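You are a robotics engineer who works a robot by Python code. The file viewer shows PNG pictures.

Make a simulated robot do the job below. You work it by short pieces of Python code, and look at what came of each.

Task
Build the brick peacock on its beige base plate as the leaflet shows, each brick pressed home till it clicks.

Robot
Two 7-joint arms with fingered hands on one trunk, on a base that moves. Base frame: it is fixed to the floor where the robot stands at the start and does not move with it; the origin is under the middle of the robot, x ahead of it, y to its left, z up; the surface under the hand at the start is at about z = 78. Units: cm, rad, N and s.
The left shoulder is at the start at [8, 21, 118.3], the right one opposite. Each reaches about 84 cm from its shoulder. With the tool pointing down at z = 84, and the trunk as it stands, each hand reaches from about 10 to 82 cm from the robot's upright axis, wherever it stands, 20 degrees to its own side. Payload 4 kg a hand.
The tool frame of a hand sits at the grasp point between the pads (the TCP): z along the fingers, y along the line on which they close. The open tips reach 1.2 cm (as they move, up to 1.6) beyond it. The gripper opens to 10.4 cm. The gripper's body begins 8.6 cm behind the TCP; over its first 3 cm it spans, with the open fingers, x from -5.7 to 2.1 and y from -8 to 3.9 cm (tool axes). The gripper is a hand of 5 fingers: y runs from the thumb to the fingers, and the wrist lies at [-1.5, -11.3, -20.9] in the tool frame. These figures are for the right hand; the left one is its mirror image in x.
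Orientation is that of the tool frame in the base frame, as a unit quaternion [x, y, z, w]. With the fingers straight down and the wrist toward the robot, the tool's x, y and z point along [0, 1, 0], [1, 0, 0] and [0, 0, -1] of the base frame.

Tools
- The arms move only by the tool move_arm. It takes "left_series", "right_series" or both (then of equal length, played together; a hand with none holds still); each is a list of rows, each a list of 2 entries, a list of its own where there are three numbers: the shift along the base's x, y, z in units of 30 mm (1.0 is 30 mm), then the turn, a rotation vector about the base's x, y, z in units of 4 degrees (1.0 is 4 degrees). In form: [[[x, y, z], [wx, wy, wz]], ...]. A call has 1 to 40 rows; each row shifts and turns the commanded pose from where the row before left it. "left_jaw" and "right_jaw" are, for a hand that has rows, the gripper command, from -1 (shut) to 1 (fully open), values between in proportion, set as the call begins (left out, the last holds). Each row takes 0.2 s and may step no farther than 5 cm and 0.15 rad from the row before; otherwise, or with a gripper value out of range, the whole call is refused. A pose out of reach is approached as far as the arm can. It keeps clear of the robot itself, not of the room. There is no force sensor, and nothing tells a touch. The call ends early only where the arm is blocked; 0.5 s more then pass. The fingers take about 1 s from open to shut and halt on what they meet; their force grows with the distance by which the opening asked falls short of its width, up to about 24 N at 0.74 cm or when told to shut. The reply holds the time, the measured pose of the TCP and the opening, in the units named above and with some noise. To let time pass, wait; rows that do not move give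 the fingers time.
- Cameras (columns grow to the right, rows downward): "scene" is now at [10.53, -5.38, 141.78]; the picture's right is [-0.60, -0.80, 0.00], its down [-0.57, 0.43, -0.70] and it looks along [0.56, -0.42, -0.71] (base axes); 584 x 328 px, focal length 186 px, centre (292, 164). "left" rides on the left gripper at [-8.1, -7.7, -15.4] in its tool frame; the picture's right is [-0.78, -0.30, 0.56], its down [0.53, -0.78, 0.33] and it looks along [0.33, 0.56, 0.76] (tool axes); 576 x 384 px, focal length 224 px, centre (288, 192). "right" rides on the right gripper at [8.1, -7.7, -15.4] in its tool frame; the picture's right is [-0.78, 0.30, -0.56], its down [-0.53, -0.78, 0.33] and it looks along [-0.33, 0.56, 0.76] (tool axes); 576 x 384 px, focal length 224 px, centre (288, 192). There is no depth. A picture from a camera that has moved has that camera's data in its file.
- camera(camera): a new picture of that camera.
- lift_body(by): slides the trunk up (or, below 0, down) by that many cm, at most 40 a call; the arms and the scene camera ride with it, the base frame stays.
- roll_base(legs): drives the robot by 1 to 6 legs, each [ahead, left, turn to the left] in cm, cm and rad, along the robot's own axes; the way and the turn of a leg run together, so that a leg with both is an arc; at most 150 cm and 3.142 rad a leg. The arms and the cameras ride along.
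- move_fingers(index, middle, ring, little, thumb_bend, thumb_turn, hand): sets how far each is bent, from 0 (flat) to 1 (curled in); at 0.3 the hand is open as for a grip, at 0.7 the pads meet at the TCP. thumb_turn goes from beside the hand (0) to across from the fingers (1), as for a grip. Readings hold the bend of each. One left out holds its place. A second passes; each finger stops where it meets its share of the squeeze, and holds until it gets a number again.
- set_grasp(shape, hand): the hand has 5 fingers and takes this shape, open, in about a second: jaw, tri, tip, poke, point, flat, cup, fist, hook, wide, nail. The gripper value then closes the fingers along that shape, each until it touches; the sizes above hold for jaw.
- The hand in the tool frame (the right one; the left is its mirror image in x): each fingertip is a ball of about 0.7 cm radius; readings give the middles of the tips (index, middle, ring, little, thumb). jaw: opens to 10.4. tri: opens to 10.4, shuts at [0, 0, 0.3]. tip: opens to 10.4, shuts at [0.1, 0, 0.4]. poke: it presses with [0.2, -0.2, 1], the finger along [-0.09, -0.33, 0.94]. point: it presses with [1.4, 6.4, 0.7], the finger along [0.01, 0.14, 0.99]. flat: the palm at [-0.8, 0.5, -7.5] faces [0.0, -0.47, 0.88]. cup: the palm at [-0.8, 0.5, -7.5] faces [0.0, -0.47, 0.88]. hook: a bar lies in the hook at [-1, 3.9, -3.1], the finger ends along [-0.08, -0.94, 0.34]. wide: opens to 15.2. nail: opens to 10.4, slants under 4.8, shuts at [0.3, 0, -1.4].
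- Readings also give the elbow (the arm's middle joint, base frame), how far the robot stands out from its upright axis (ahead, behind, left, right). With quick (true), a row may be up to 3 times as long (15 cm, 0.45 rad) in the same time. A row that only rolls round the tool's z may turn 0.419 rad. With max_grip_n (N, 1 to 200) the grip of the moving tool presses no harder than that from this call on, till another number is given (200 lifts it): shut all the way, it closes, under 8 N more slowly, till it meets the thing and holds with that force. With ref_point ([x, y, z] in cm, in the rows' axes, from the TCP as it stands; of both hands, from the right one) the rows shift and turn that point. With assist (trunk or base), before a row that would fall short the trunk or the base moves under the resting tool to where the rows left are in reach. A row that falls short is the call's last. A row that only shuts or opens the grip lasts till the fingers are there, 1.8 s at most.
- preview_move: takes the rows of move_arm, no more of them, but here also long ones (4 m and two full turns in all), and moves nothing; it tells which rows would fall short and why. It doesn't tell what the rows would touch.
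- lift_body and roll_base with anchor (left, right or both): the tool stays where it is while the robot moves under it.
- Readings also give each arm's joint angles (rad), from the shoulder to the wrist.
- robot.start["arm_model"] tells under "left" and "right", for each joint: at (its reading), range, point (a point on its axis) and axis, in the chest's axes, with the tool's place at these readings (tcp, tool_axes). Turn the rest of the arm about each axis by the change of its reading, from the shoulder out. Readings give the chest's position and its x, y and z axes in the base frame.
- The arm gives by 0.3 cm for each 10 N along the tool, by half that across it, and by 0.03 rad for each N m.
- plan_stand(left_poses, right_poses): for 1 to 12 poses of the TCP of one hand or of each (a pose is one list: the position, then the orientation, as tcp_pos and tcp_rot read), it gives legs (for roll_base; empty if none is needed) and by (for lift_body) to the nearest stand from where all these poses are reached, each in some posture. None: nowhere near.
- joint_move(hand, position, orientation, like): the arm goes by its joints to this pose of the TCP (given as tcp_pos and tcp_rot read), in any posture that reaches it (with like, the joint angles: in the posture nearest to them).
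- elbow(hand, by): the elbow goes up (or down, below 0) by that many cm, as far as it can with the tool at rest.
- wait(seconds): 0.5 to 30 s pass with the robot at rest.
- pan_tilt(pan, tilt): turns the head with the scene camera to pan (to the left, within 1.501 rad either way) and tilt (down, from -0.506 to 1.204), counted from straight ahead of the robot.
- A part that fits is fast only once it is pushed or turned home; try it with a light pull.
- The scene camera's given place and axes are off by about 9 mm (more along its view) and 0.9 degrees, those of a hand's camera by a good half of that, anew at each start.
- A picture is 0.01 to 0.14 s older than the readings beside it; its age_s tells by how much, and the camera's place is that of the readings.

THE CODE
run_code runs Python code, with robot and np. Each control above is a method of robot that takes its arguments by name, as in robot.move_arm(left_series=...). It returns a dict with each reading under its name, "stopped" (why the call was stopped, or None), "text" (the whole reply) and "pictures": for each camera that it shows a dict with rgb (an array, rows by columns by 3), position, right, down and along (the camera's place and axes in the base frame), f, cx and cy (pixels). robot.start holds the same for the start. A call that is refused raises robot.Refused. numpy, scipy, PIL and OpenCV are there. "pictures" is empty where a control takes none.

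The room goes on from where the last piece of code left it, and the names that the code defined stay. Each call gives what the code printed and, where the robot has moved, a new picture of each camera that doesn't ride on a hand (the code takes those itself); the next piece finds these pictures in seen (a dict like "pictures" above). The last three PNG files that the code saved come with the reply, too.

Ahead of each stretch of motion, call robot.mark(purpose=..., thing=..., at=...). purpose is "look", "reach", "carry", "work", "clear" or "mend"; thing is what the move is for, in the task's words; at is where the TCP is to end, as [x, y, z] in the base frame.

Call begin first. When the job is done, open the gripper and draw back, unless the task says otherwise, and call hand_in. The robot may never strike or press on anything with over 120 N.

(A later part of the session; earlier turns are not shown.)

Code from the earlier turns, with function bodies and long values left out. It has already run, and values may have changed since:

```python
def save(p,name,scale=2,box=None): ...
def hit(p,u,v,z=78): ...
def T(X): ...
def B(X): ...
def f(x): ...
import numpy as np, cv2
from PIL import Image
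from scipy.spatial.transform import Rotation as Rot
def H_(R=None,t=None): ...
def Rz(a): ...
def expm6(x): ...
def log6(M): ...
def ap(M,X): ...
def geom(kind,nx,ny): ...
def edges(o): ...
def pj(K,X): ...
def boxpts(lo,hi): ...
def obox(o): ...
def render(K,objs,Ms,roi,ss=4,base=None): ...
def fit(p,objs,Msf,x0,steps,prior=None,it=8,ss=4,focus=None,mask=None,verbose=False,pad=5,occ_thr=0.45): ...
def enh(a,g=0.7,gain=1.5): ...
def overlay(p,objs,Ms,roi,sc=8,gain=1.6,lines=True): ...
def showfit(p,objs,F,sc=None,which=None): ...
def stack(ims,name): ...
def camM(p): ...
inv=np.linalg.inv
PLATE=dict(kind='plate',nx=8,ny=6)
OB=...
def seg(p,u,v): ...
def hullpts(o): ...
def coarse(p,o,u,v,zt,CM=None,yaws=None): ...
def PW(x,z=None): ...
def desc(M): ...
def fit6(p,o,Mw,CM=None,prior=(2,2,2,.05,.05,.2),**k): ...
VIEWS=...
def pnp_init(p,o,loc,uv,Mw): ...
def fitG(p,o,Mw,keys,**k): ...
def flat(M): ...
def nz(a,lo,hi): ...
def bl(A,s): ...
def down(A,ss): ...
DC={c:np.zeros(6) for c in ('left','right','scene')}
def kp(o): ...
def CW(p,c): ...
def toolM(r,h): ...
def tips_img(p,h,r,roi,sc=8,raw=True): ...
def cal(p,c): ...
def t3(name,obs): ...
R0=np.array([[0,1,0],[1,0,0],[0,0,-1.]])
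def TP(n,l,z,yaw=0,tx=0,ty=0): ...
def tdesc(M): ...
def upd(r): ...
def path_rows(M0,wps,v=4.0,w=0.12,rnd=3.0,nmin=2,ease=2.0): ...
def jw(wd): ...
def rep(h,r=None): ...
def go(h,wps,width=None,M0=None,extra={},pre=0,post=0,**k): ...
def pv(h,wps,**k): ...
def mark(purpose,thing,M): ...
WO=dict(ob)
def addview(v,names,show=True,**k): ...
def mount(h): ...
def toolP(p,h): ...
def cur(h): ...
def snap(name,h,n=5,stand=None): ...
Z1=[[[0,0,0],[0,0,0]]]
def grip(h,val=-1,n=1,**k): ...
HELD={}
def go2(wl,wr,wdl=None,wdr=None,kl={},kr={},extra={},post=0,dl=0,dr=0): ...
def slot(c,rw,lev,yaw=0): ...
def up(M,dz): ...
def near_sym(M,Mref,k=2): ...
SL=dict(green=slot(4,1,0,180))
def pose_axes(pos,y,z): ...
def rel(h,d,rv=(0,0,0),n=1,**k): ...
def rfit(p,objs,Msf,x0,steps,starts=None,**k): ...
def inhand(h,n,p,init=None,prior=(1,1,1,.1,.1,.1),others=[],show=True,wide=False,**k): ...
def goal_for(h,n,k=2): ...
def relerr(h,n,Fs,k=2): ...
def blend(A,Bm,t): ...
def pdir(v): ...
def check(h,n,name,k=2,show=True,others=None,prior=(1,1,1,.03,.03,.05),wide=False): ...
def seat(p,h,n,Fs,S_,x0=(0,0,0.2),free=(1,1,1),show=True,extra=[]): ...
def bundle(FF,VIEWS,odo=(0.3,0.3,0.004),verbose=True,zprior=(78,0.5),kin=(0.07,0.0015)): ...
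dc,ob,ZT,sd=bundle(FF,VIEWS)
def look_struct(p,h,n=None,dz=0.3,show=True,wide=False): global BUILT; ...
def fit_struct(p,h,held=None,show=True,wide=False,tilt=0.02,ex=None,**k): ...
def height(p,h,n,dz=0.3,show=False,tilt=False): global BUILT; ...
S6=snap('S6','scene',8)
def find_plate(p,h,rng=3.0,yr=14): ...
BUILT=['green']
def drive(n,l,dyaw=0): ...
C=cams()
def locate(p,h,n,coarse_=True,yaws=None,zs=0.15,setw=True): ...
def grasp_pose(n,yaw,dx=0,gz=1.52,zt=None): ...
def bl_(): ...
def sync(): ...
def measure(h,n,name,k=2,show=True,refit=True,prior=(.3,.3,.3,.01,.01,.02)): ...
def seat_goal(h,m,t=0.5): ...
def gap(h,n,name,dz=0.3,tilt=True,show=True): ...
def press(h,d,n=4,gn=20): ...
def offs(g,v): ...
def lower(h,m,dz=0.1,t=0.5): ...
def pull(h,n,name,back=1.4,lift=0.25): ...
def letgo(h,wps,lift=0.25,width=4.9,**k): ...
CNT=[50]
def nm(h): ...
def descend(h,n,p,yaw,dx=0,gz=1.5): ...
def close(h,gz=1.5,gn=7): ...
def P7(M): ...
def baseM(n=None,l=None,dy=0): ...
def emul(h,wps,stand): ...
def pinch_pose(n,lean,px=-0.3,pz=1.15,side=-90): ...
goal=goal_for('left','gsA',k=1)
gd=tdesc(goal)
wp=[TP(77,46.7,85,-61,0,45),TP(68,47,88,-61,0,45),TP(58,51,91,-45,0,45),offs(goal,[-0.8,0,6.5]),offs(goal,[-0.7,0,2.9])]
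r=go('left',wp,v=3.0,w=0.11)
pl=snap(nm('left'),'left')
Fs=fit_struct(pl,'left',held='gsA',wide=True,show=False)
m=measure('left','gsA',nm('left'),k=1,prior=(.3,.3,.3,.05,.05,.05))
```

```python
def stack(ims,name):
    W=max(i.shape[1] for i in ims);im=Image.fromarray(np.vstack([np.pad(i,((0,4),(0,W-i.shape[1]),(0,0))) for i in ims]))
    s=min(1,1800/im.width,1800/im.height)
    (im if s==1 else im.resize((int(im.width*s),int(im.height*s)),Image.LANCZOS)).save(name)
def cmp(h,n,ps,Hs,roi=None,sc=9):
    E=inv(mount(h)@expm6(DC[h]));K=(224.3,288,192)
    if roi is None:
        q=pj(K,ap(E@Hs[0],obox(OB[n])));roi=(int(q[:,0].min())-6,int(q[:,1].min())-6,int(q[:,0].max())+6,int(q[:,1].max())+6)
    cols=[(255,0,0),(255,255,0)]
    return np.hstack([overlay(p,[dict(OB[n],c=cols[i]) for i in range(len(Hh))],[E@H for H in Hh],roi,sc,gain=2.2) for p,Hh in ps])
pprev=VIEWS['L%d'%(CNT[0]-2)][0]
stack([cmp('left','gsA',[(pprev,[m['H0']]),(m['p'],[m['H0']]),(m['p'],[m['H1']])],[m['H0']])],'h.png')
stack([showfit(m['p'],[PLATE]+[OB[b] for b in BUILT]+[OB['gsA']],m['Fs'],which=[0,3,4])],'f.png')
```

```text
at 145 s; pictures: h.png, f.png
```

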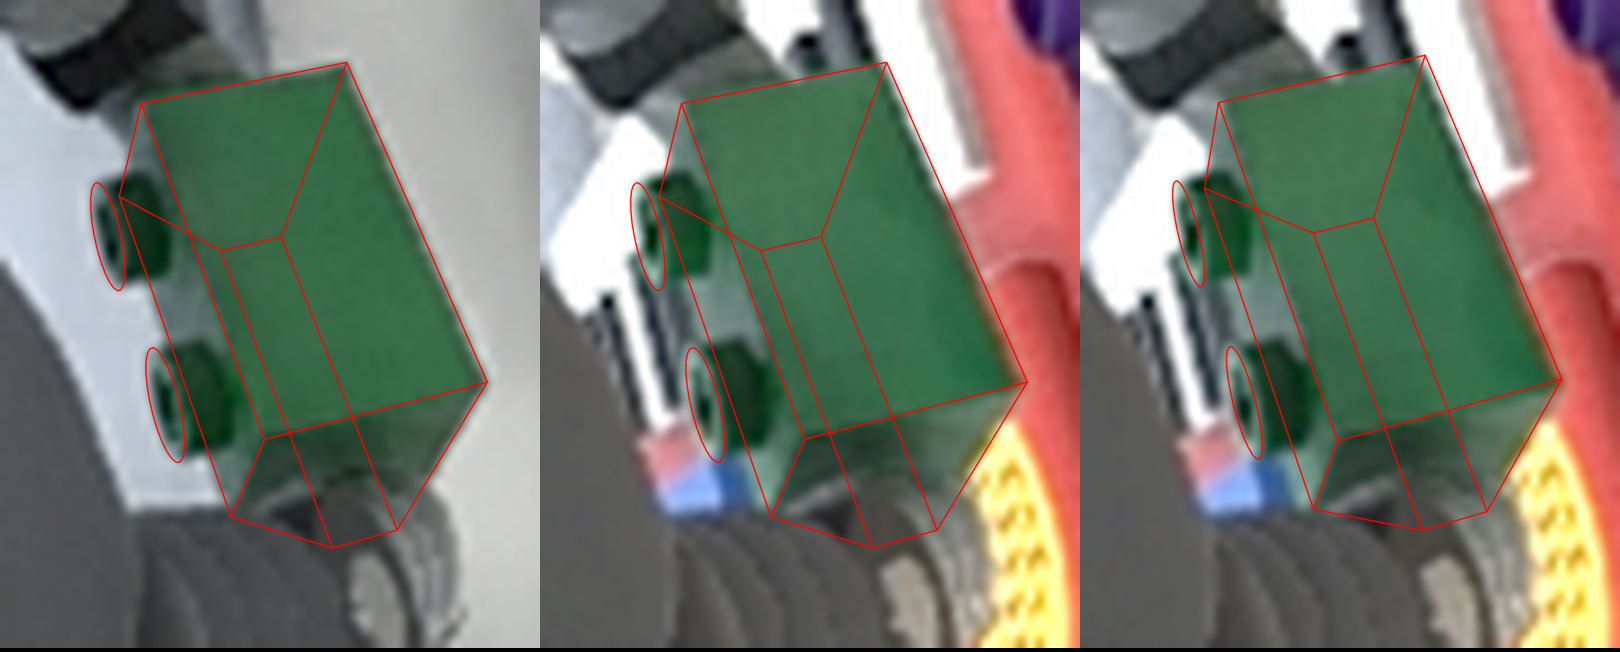

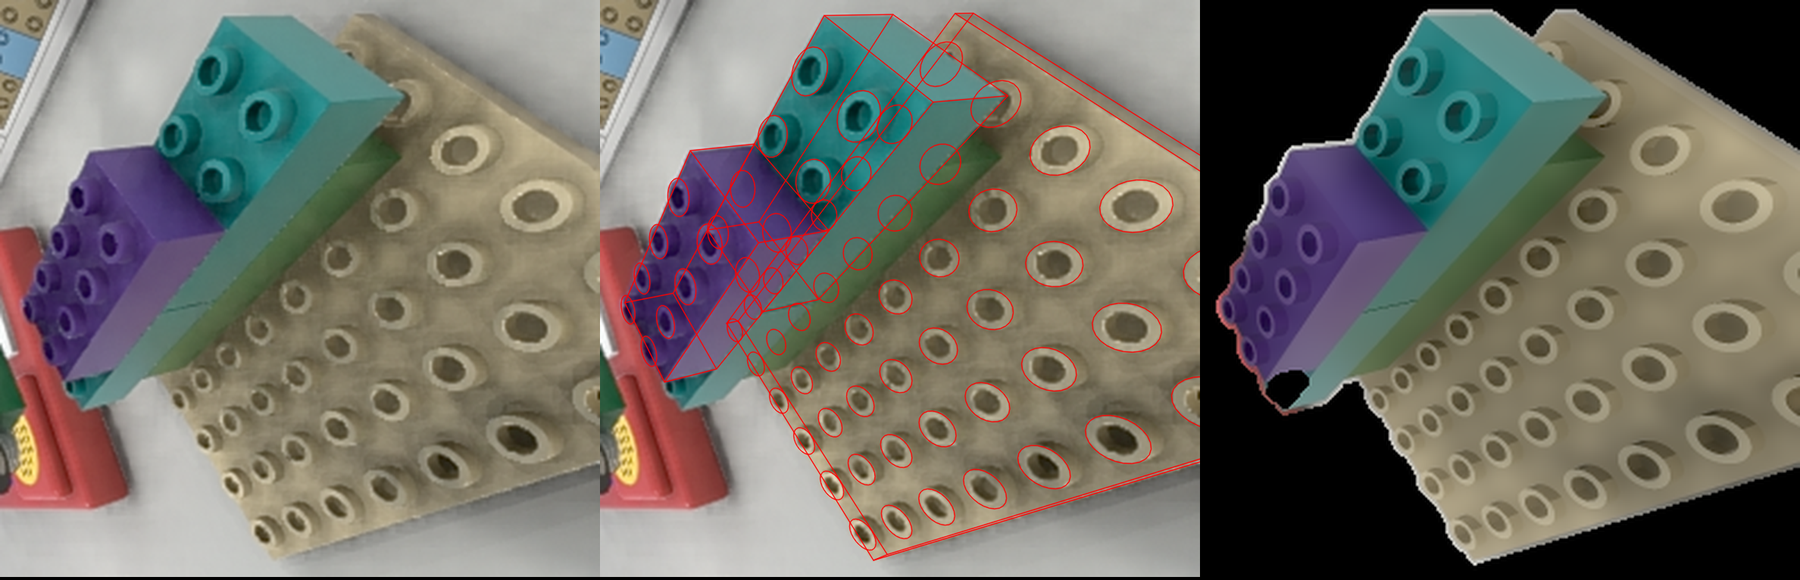

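```python
pc=VIEWS['L%d'%(CNT[0]-3)][0];po=VIEWS['L%d'%(CNT[0]-4)][0]
Fo=locate(po,'left','gsA',False,setw=False);Ho=inv(toolP(po,'left'))@Fo['W']
Fc=locate(pc,'left','gsA',False,setw=False);Hc=inv(toolP(pc,'left'))@Fc['W']
def hd(H): return np.r_[H[:3,3],Rot.from_matrix(R0@H[:3,:3]).as_euler('ZYX',degrees=True)]
print(hd(Ho),hd(Hc),hd(m['H0']),hd(m['H1']),sep='\n')
HELD['left']=Hc.copy();F=inhand('left','gsA',pprev,prior=(1,1,1,.002,.002,.002),show=False);H2=HELD['left'].copy()
for H in(Hc,H2,m['H0'],m['H1']): HELD['left']=H;relerr('left','gsA',m['Fs'],1)
stack([cmp('left','gsA',[(pc,[Hc]),(pprev,[Hc]),(pprev,[H2])],[Hc])],'h.png')
```

```text
gsA left [82.34 45.5  77.75 28.92] [6.31 0.47 0.76]
gsA left [82.4  45.62 77.78 27.5 ] [6.27 0.48 0.68]
[-0.54  0.01  1.4  89.86 45.15 -0.11]
[-0.46 -0.05  1.46 87.82 45.13 -1.56]
[-0.46 -0.04  1.5  88.67 46.18 -1.53]
[-0.51  0.08  1.58 85.79 49.45 -3.54]
in hand [-0.45 -0.04  1.48] ypr [88.1  45.39 -1.79] world [82.3  45.65 80.68 27.74  0.34 -0.5 ] [6.1  0.72 0.95]
brick off its slot (plate axes: right, back, up; deg): [-0.71 -0.15  3.07 -0.65  1.32 -0.7 ]
brick off its slot (plate axes: right, back, up; deg): [-0.73 -0.14  3.07 -0.22  1.06 -0.49]
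brick off its slot (plate axes: right, back, up; deg): [-0.74 -0.14  3.04 -0.07  0.28 -0.07]
brick off its slot (plate axes: right, back, up; deg): [-0.77 -0.02  2.95 -0.2  -3.07 -1.85]
at 145 s; pictures: h.png
```

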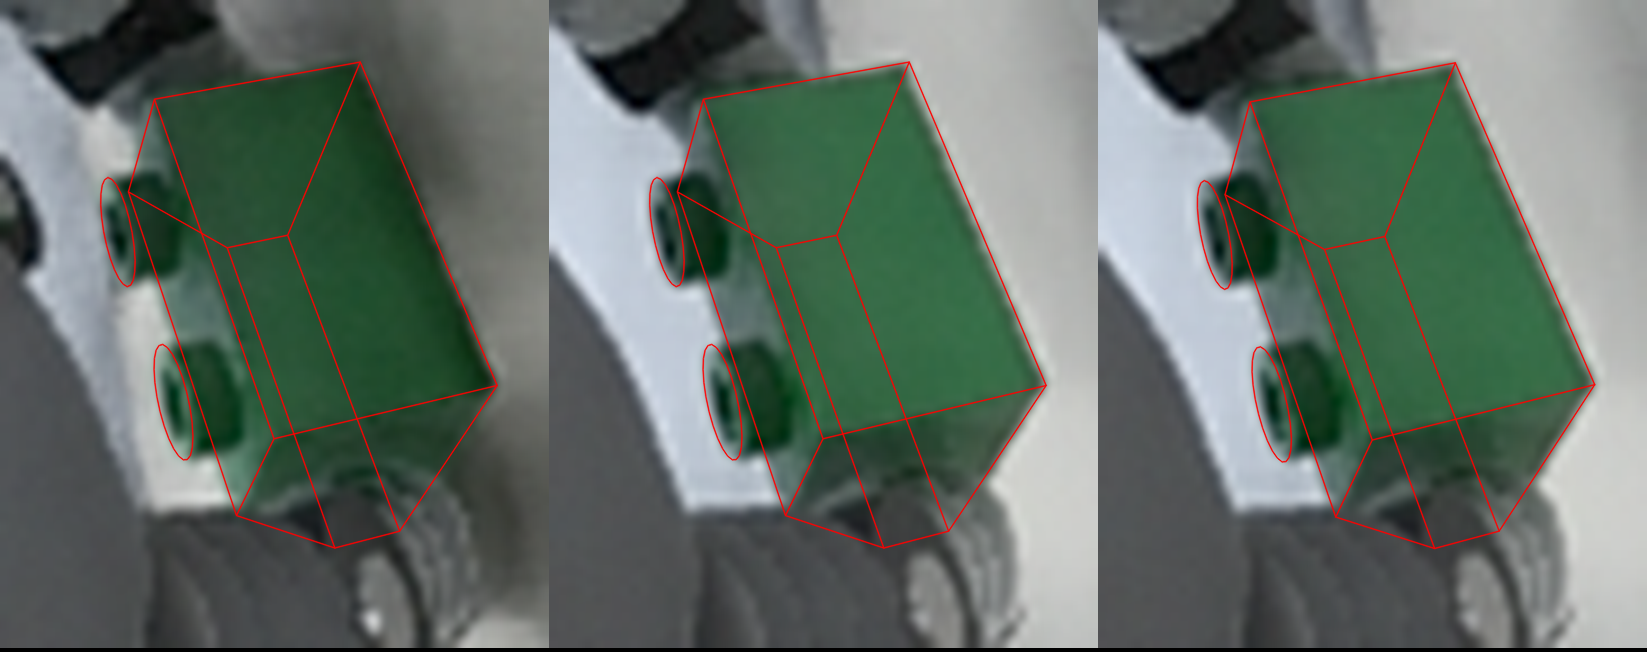

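```python
HELD['left']=H2.copy();goal=m['Fs']['W']@m['S']@inv(HELD['left'])
r=go('left',[offs(goal,[-0.6,0,2.0]),offs(goal,[-0.5,0,0.9])],M0=toolP(m['p'],'left'),v=0.9,w=0.05,rnd=0.3)
m=measure('left','gsA',nm('left'),k=1,refit=False,show=False)
p=m['p'];Mp_=m['Fs']['Ms'][0];El=inv(mount('left')@expm6(DC['left']));roi=(265,150,390,280)
stack([np.hstack([overlay(p,[OB['gsA'],dict(OB['purple'],c=(255,255,0))],[El@HELD['left'],Mp_@SL['purple']],roi,7,gain=2),overlay(p,[],[],roi,7,gain=2)])],'h.png')
```

```text
left t 146.6 stop None tcp [47.84 59.18 84.76 16.4   0.35 45.48] w 2.31 tips [[0.0, 1.81, 0.48], [0.75, -0.22, -5.86], [0.0, -2.27, 0.35]] q [-0.094, 0.216, -0.574, 1.735, -0.909, -1.901, 0.335]
plate [ 45.99  54.02  77.89 -74.73  -0.01  -0.01] [9.6  1.09 1.43]
brick off its slot (plate axes: right, back, up; deg): [-0.54  0.09  1.01  0.03 -0.02 -0.21]
at 147 s; pictures: scene, h.png
```

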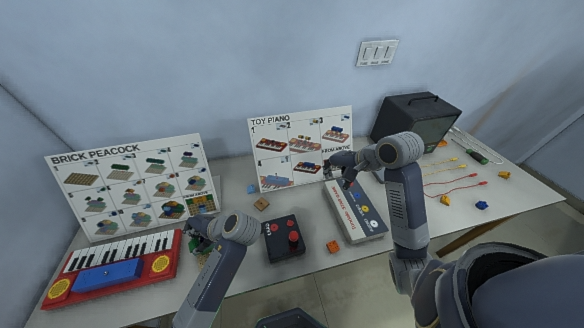

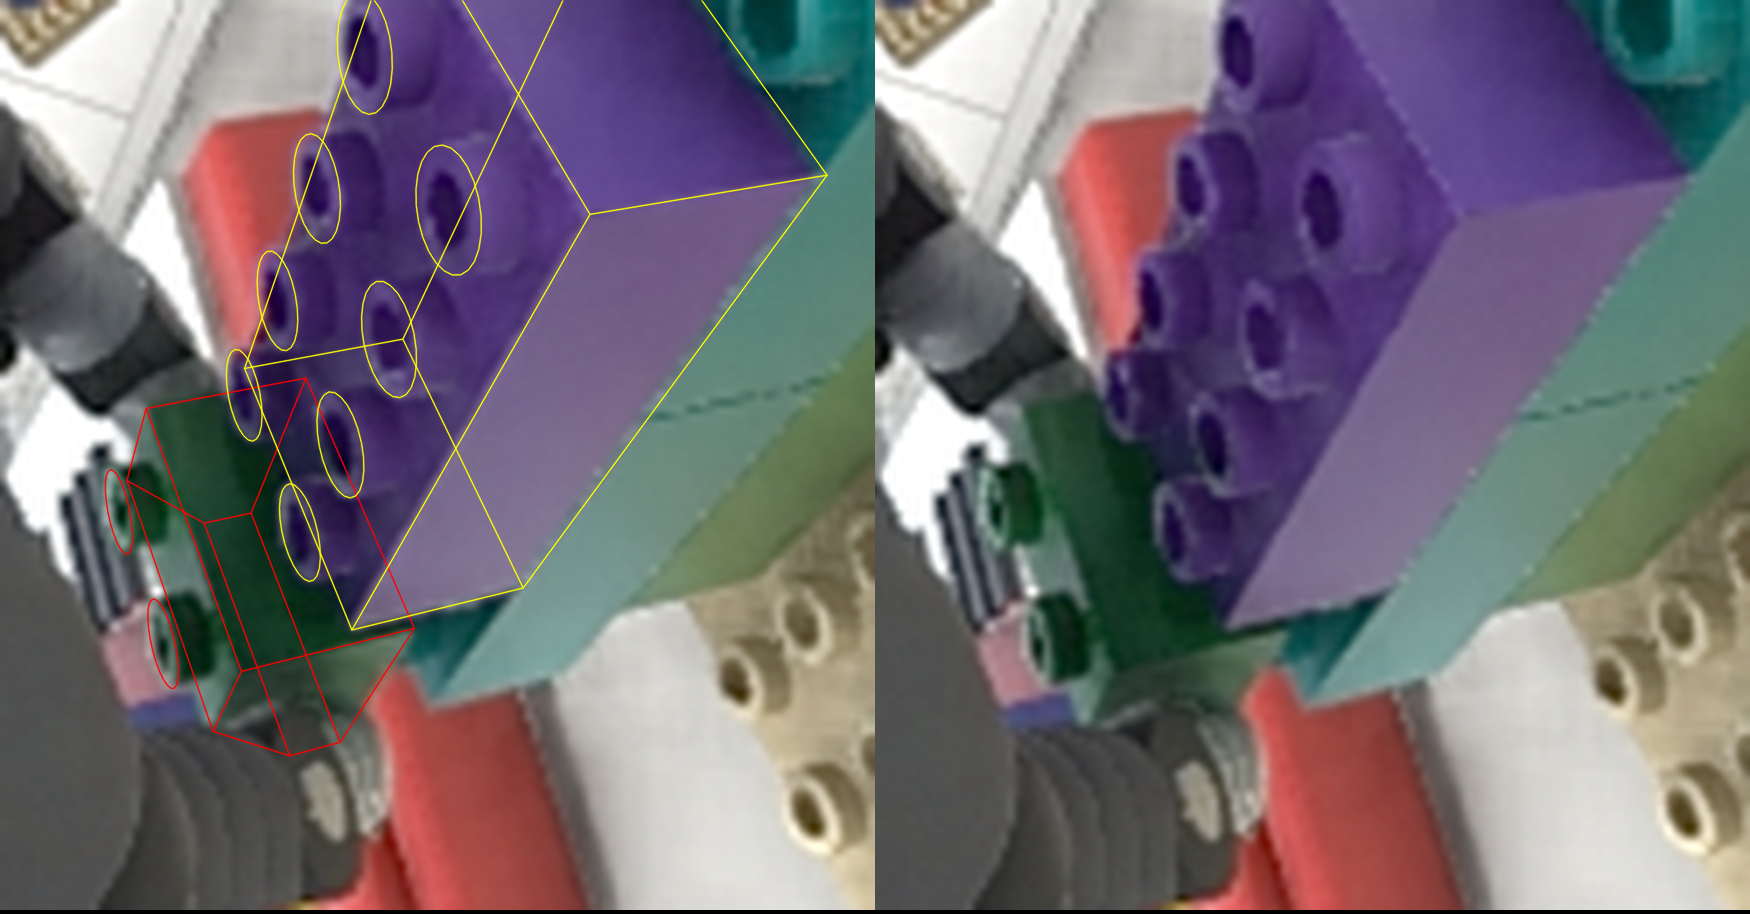

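```python
mark('work','green slope brick',goal)
r=lower('left',m,dz=0.15)
m2=measure('left','gsA',nm('left'),k=1,show=False,prior=(.3,.3,.3,.02,.02,.02));d=height(m2['p'],'left','gsA',0.35,tilt=True,show=False)
def ov2(h,n,p,nb,dz,roi,sc=7):
    M=inv(CW(p,h))@WO['plate'];return np.hstack([overlay(p,[OB[n],dict(OB[nb],c=(255,255,0))],[M@H_(None,[0,0,dz])@SL[n],M@SL[nb]],roi,sc,gain=2),overlay(p,[],[],roi,sc,gain=2)])
stack([ov2('left','gsA',m2['p'],'purple',d,roi)],'h.png')
```

```text
left t 148.1 stop None tcp [48.04 58.68 84.11 16.91  0.25 45.52] w 2.31 tips [[0.0, 1.81, 0.48], [0.75, -0.22, -5.86], [0.15, -2.4, 0.3]] q [-0.11, 0.223, -0.578, 1.696, -0.902, -1.902, 0.377]
plate [ 46.06  53.82  77.76 -74.34   0.51   0.13] [14.6   1.22  1.42]
brick off its slot (plate axes: right, back, up; deg): [-0.21 -0.06  0.27  0.06 -0.48 -0.03]
in hand [-0.48 -0.12  1.33] ypr [88.31 47.2  -1.01] world [ 47.7   59.29  82.6  105.82   1.78   0.44] [12.37  1.82  1.66]
brick off its slot (plate axes: right, back, up; deg): [-0.08 -0.13  0.36 -0.56 -2.29  0.16]
plate [ 46.    53.65  77.82 -74.45  -0.01   0.11] [9.57 1.03 1.37]
seat gsA [-0.   -0.    0.43] [0. 0. 0.] [17.22  1.64  1.87]
  dz, tilt [ 0.32 -0.4   4.19]
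at 148 s; pictures: scene, h.png
```

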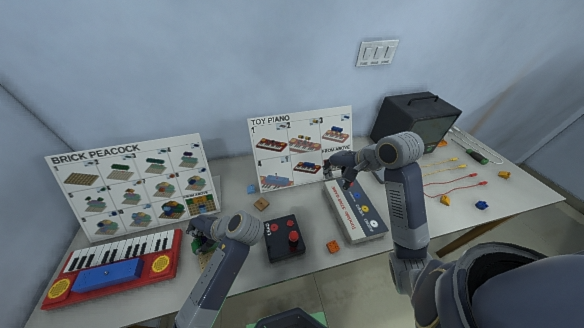

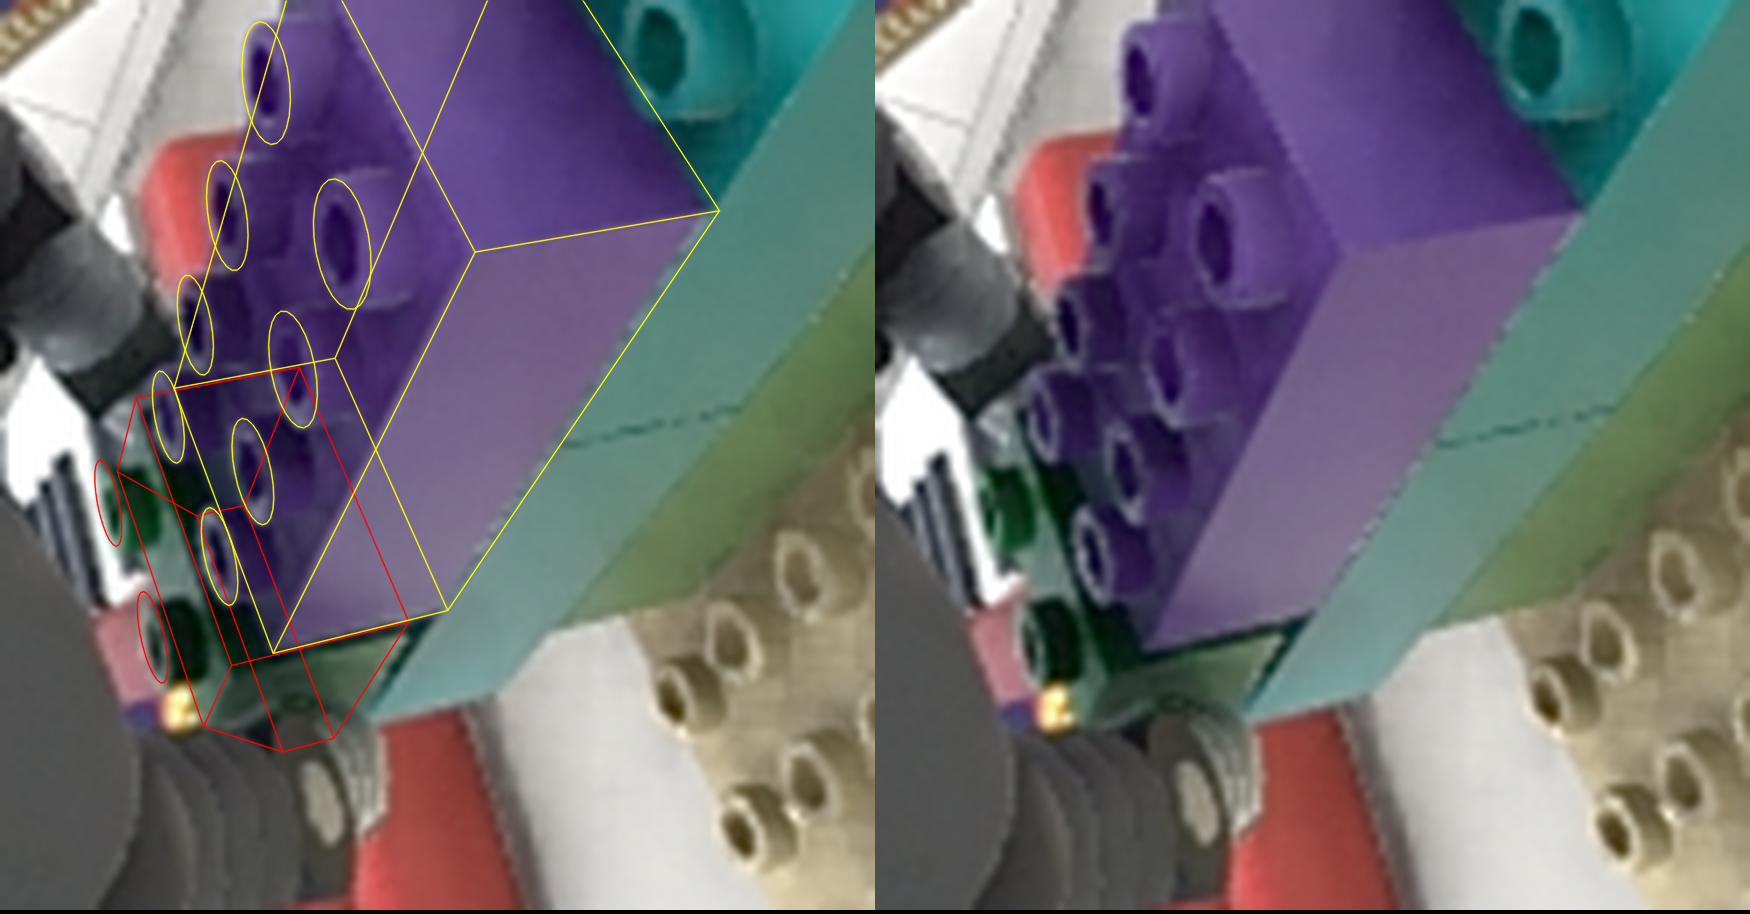

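```python
m2=measure('left','gsA',nm('left'),k=1,show=False,prior=(.3,.3,.3,.02,.02,.02))
p=m2['p'];Mp_=m2['Fs']['Ms'][0];roi=(270,190,345,270)
stack([np.hstack([overlay(p,[OB['gsA'],dict(OB['purple'],c=(255,255,0)),dict(OB['tealA'],c=(0,255,255))],[El@H,Mp_@SL['purple'],Mp_@SL['tealA']],roi,8,gain=2.5) for H in(m2['H0'],m2['H1'])]+[overlay(p,[],[],roi,8,gain=2.5)])],'h.png')
S7=snap(nm('scene'),'scene',8);pr=snap(nm('right'),'right')
stack([np.hstack([overlay(S7,[],[],(175,210,255,280),10,gain=1.4),overlay(pr,[],[],(0,0,576,384),2)[:700]])],'s.png')
```

```text
plate [ 46.    53.64  77.83 -74.45  -0.     0.11] [9.41 1.04 1.34]
brick off its slot (plate axes: right, back, up; deg): [-0.32  0.03  0.25  0.08  0.03  0.08]
in hand [-0.46 -0.09  1.38] ypr [88.02 47.24 -1.29] world [ 47.72  59.36  82.59 105.63   1.83   0.37] [11.63  1.67  1.64]
brick off its slot (plate axes: right, back, up; deg): [-0.24 -0.01  0.31 -0.48 -1.83  0.07]
at 148 s; pictures: h.png, s.png
```

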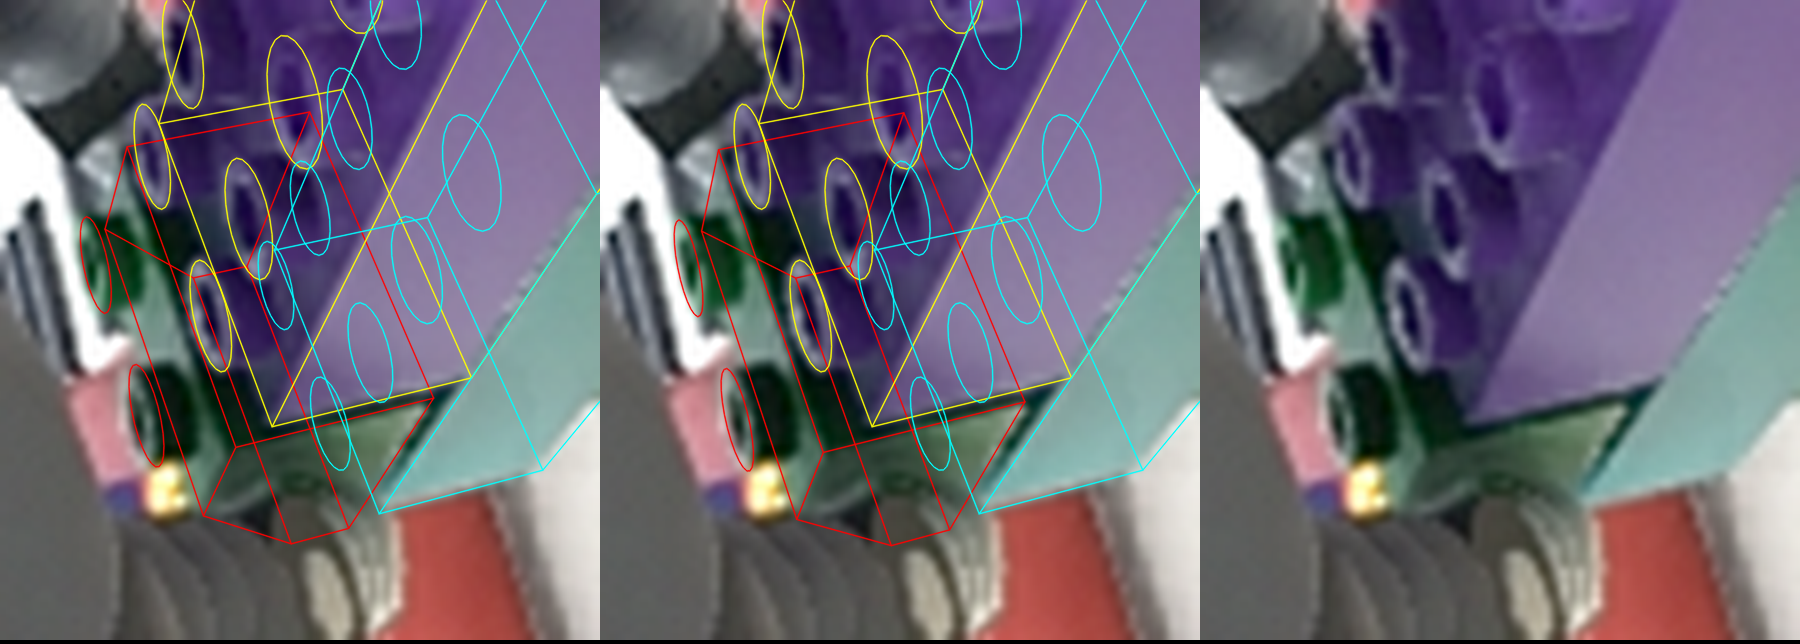

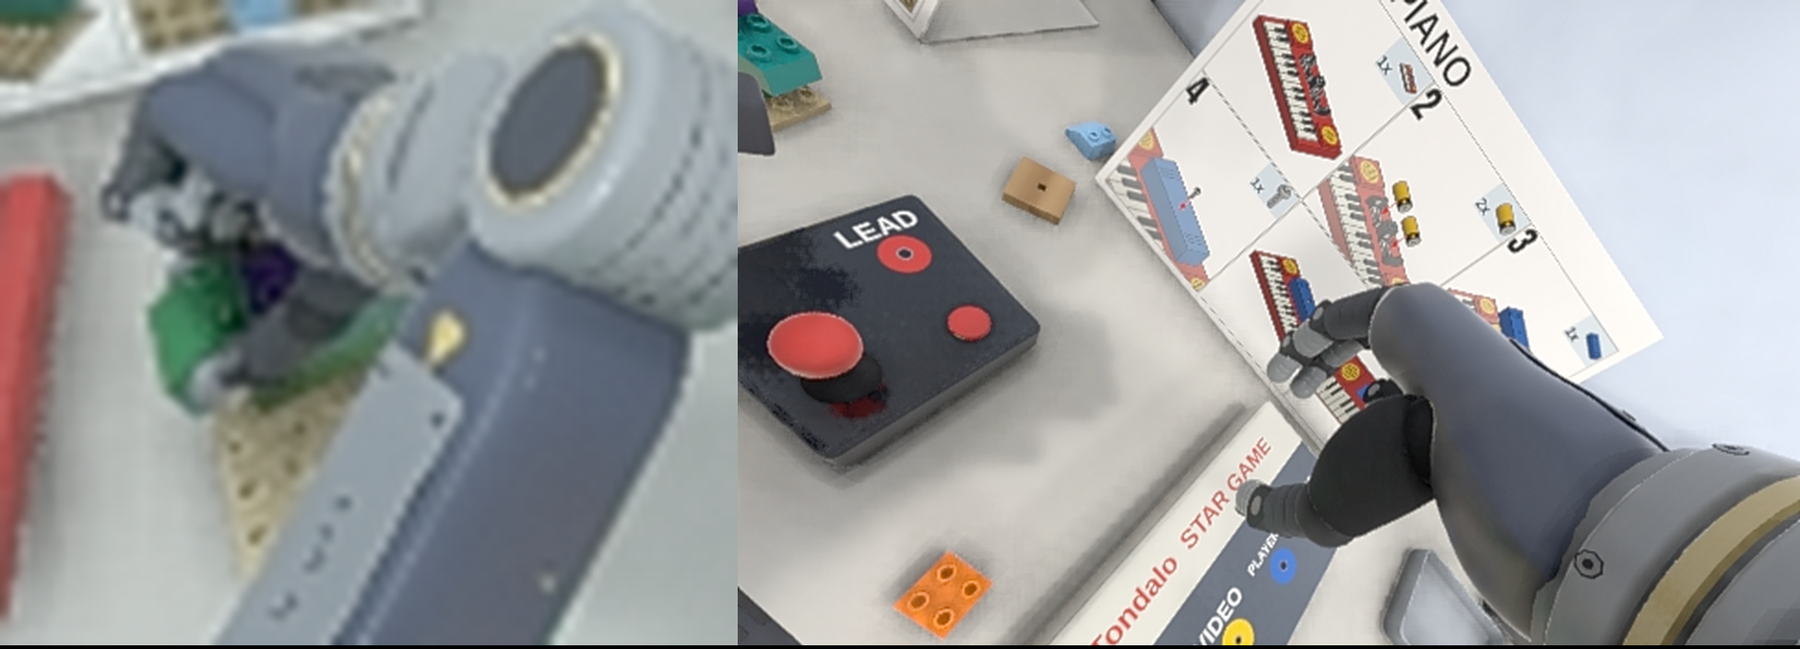

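```python
rows=[[[float(a)/3 for a in d],[0,0,0]] for d in ([0,0,0.4],pdir([0,0.11,0]),[0,0,0],[0,0,-0.25],[0,0,-0.25])]
r=upd(robot.move_arm(left_series=rows));rep('left')
m2=measure('left','gsA',nm('left'),k=1,show=False,prior=(.3,.3,.3,.02,.02,.02));d=height(m2['p'],'left','gsA',0.35,tilt=True,show=False)
stack([ov2('left','gsA',m2['p'],'purple',d,(265,180,355,270),9)],'h.png')
```

```text
left t 149.3 stop None tcp [48.12 58.71 83.92 16.77  0.31 45.27] w 2.31 tips [[0.0, 1.81, 0.48], [0.75, -0.22, -5.86], [0.15, -2.4, 0.3]] q [-0.11, 0.225, -0.574, 1.693, -0.901, -1.899, 0.377]
plate [ 46.17  53.43  77.94 -74.11  -0.02   0.27] [9.51 1.06 1.37]
brick off its slot (plate axes: right, back, up; deg): [-0.34  0.22  0.17  0.04  0.04 -0.43]
in hand [-0.53 -0.13  1.24] ypr [87.1  46.05 -2.13] world [ 48.01  59.07  82.68 104.78   0.66   0.06] [12.27  1.82  1.63]
brick off its slot (plate axes: right, back, up; deg): [-0.12  0.14  0.28 -0.34 -0.64 -1.11]
plate [ 46.17  53.43  77.94 -74.11  -0.03   0.25] [9.5  1.04 1.38]
seat gsA [0.   0.   0.35] [0. 0. 0.] [14.73  2.34  2.09]
  dz, tilt [ 0.34  1.17 -0.03]
at 149 s; pictures: scene, h.png
```

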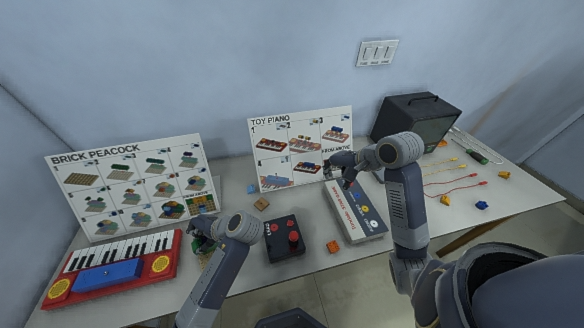

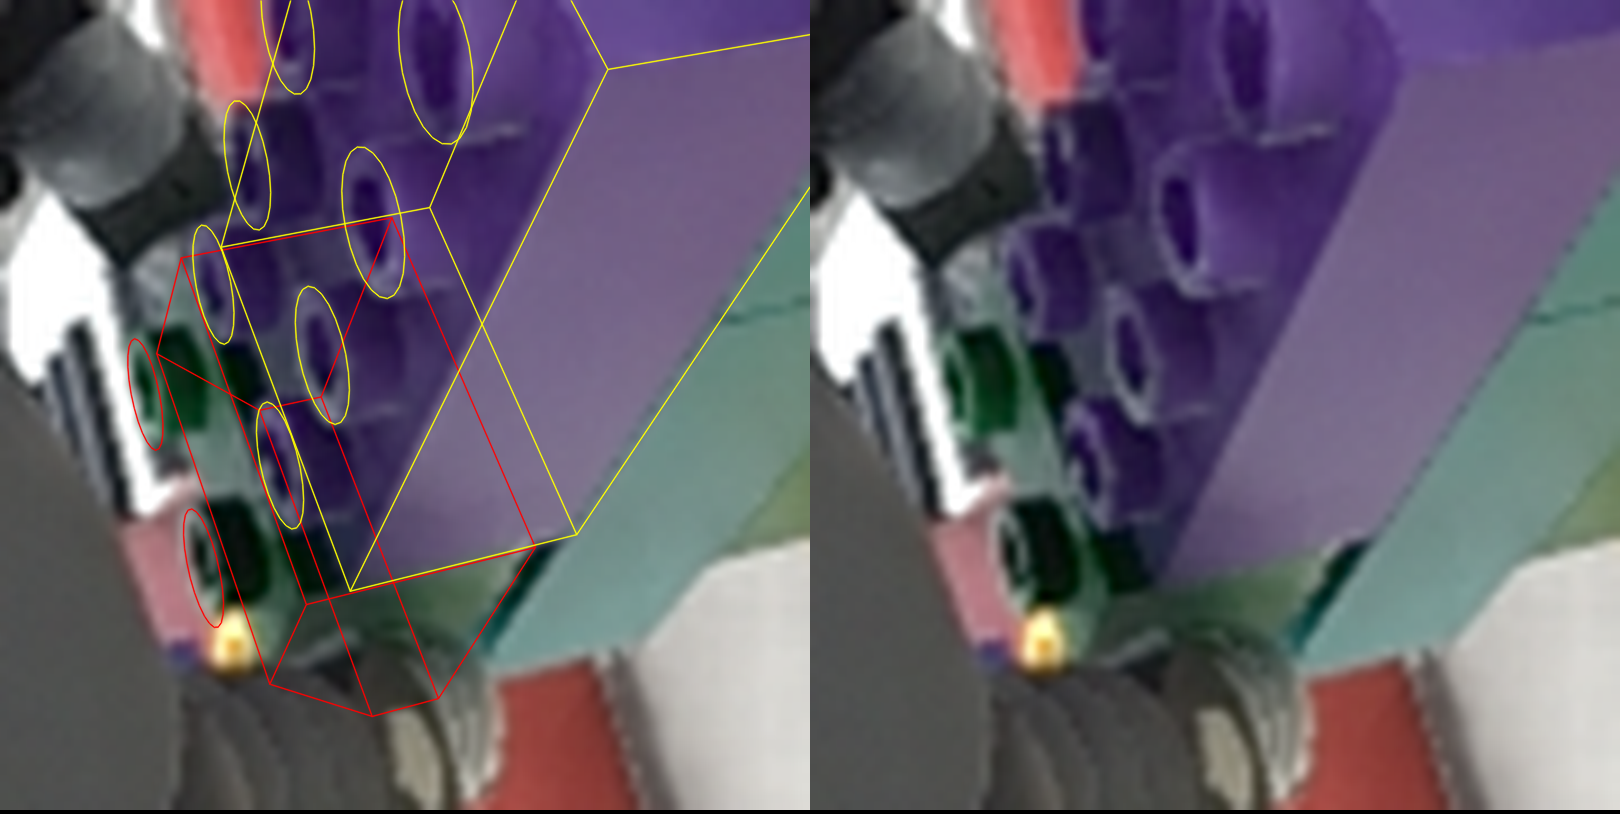

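```python
d=pdir([-0.2,-0.05,0])+[0,0,-1.05]
r=upd(robot.move_arm(left_series=Z1+[[[float(a)/12 for a in d],[0,0,0]]]*4+Z1,left_jaw=-1,max_grip_n=14));rep('left')
pl=snap(nm('left'),'left');Fs=fit_struct(pl,'left',held='gsA',wide=True,show=False);WO['plate']=Fs['W']
d=height(pl,'left','gsA',0.1,tilt=True,show=False);print(r['chest axes'][0])
stack([ov2('left','gsA',pl,'purple',d,(265,180,355,270),9)],'h.png')
```

```text
left t 150.6 stop None tcp [48.22 58.7  83.16 16.98  0.   45.44] w 2.43 tips [[-0.17, 1.76, 0.39], [0.75, -0.22, -5.86], [0.16, -2.33, 0.18]] q [-0.108, 0.213, -0.574, 1.676, -0.904, -1.88, 0.398]
plate [ 46.01  53.52  77.89 -73.92  -0.06  -0.09] [9.48 1.04 1.4 ]
plate [ 46.02  53.53  77.89 -73.95  -0.02   0.01] [9.48 1.02 1.4 ]
seat gsA [0.  0.  0.1] [0. 0. 0.] [25.39  4.29  4.08]
  dz, tilt [-0.02  0.62  0.86]
[0.6371, -0.7708, -0.0006]
at 151 s; pictures: scene, h.png
```

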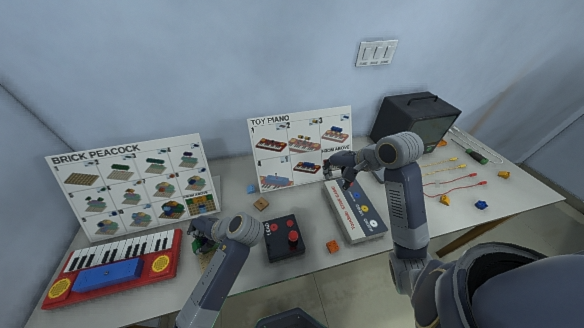

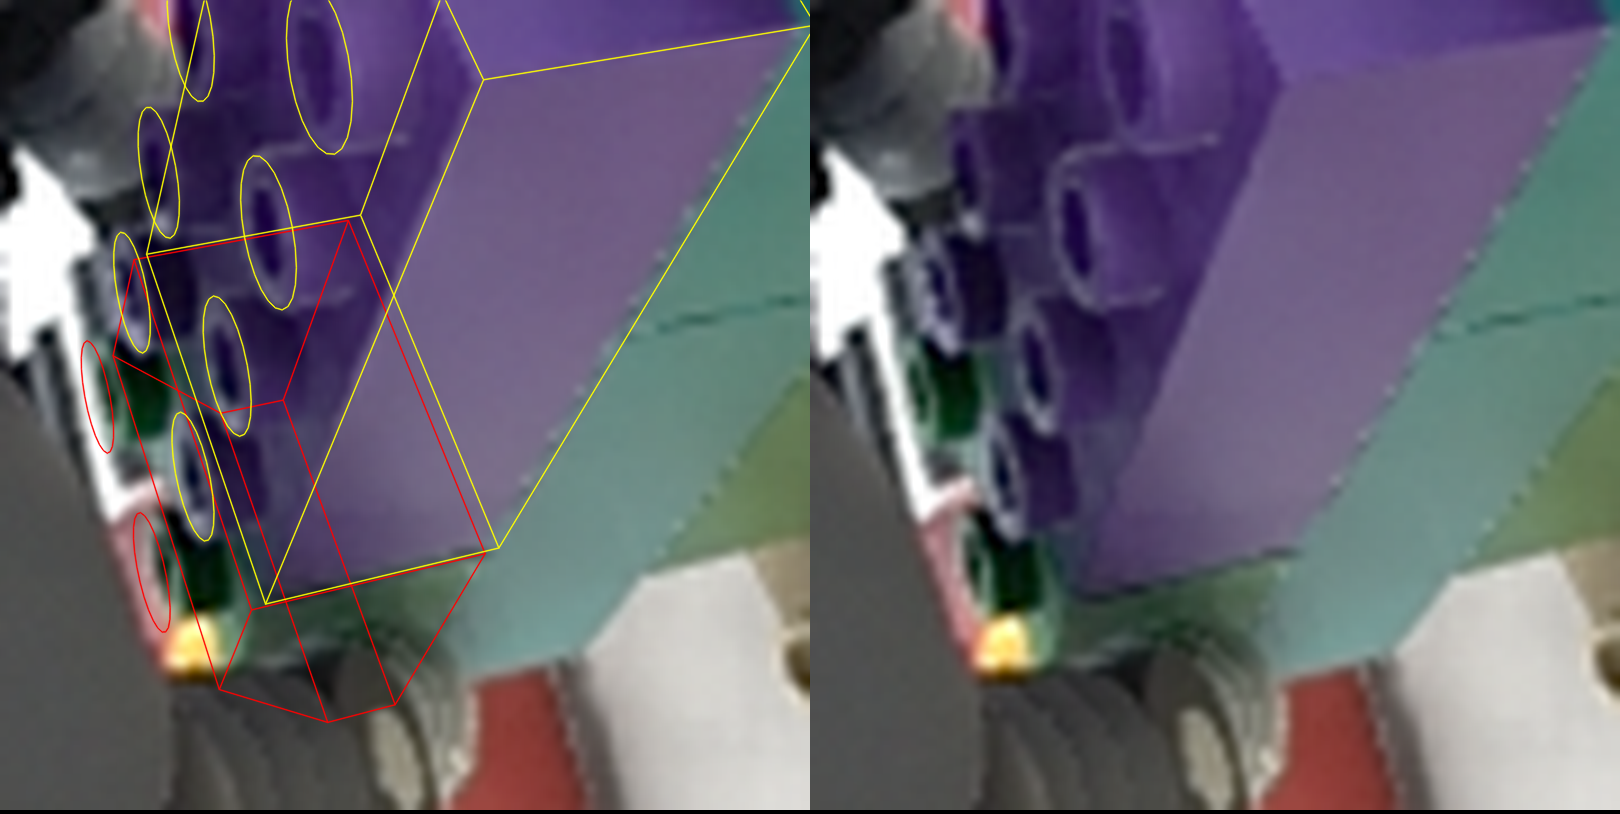

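```python
r=rel('left',pdir([0.2,0,0])+[0,0,1.2],n=4,max_grip_n=8)
pl=snap(nm('left'),'left');Fs=fit_struct(pl,'left',held='gsA',wide=True,show=False,tilt=0.05);WO['plate']=Fs['W']
print(tdesc(toolP(pl,'left')))
stack([ov2('left','gsA',pl,'purple',0,(265,180,355,270),9)],'h.png')
```

```text
left t 151.8 stop None tcp [47.96 58.87 83.79 16.85  0.5  45.37] w 2.53 tips [[0.04, 1.81, 0.4], [0.75, -0.22, -5.86], [-0.14, -2.47, 0.23]] q [-0.11, 0.222, -0.572, 1.698, -0.901, -1.901, 0.37]
plate [ 46.46  53.63  78.05 -70.91   0.05   2.38] [9.85 1.08 1.42]
[48.05 58.92 83.78 16.83  0.58 45.49]
at 152 s; pictures: scene, h.png
```

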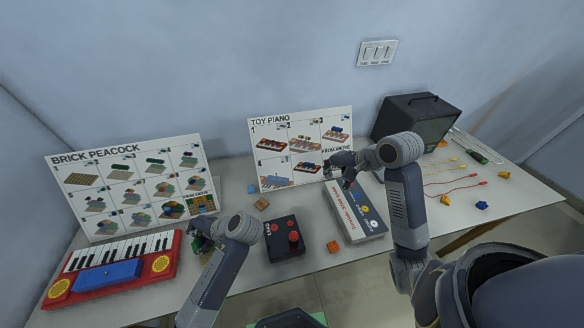

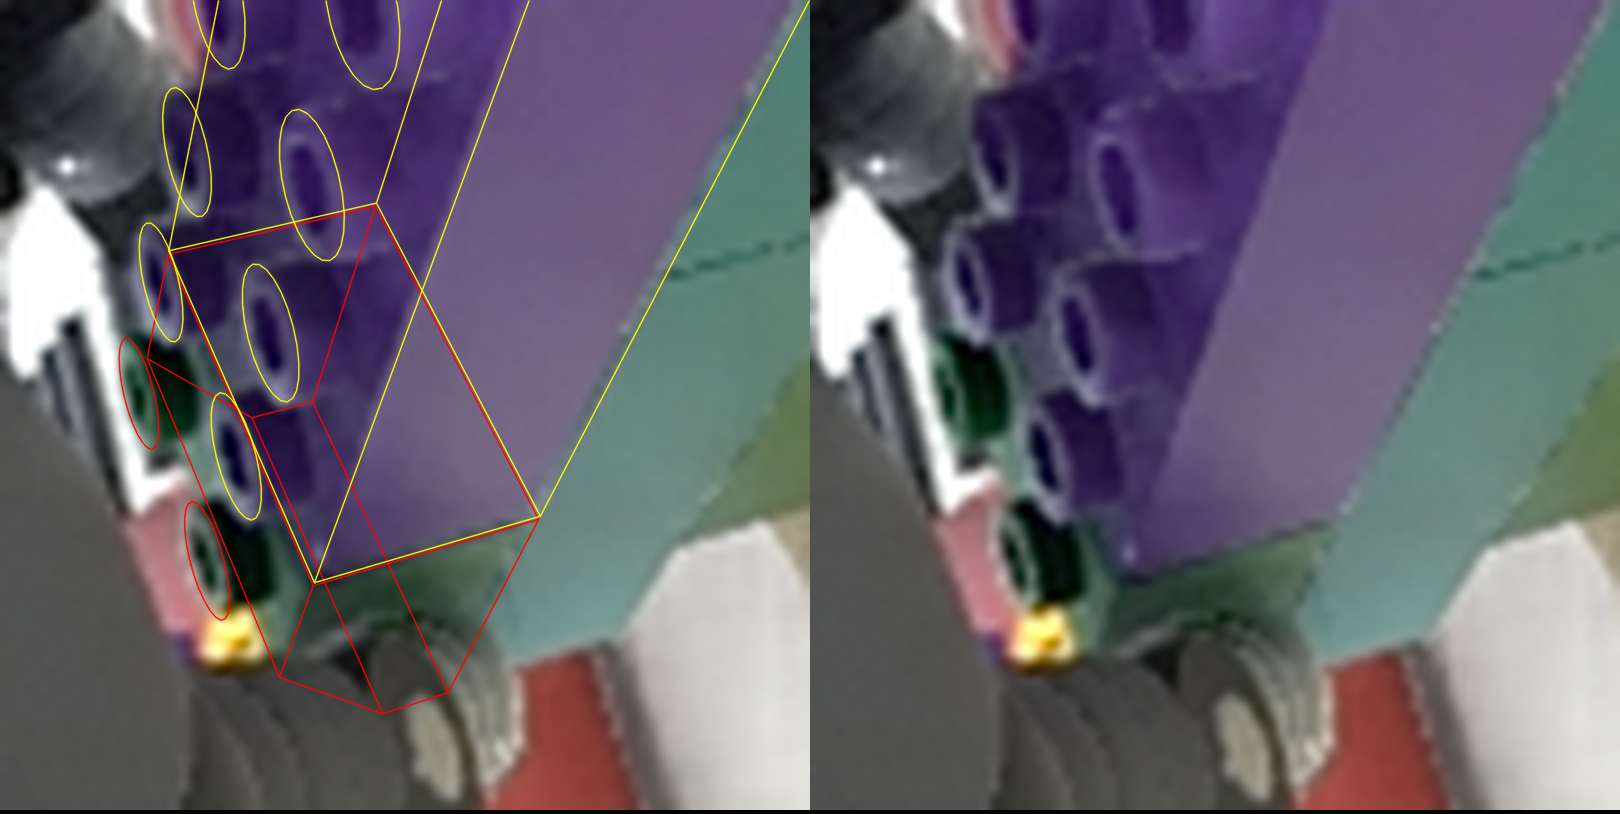

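```python
BUILT.append('gsA');WO['plate']=flat(WO['plate']);WO['plate'][2,3]=ZT
mark('clear','green slope brick',TP(51,58,96,-20))
c=cur('left');r=letgo('left',[up(c,6),TP(51,58,96,-20,0,0)],lift=0.35,w=0.13)
pl=snap(nm('left'),'left');find_plate(pl,'left',1.5,5);Fs=look_struct(pl,'left');WO['plate']=flat(WO['plate'])
S27=cal(C['scene'],'scene')
print('TV',T(hit(S27,640/3,533/3)),T(hit(S27,804/3,506/3)));t3('TV top FL',[(S27,582/3,410/3),(cal(S6,'scene'),1184/3,325/3)])
c27=cal(VIEWS['L27'][0],'left');print('cable',[T(hit(c27,u/2,v/2,78.1))[:2] for u,v in[(775,411),(810,398),(845,372),(900,343)]],'tray',T(hit(c27,683/2,315/2,80)),T(hit(c27,600/2,368/2,80)))
GBp=grasp_pose('gsB',145,dx=0.35,gz=1.47);GY=grasp_pose('yA',-49,dx=0.35,gz=1.47);print(tdesc(GBp),tdesc(GY))
for st in[(7,-22,0),(7,-28,0),(7,-34,0)]:
    emul('right',[up(GBp,8),GBp],st)
```

```text
left t 155.2 stop None tcp [ 51.02  57.79  96.2  -19.9   -0.3   -0.28] w 4.99 tips [[-0.09, 3.22, 0.44], [0.84, -0.4, -4.84], [0.0, -3.29, 0.33]] q [0.168, 0.457, -0.054, 2.124, 0.325, -1.96, -0.237]
coarse plate [ 32.04  46.31  53.18 -69.91]
plate [ 46.41  53.23  77.95 -70.38  -0.35  -0.57] [11.12  1.16  0.98]
TV [ 70.86 -26.53  78.  ] [ 70.6  -50.96  78.  ]
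TV top FL [ 69.59 -26.76 101.79] 0.3
cable [array([ 47.62, -29.67]), array([ 47.24, -32.01]), array([ 47.65, -34.7 ]), array([ 47.58, -38.23])] tray [ 57.51 -27.92  80.  ] [ 57.79 -19.69  80.  ]
[ 53.66 -18.63  79.18 144.87   0.     0.  ] [ 44.67 -33.44  79.26 -49.2    0.     0.  ]
(7, -22, 0) every row is in reach
(7, -28, 0) every row is in reach
(7, -34, 0) right hand would fall short: row 18, 19 (row 18: joint 4 at its end (1 is at the shoulder); short by 0.9 cm and 0.0 rad; the last pose is in reach with the trunk moved by -5.0 cm; with assist the robot looks for a place from which the rows are in reach)
at 155 s; pictures: scene, f.png
```

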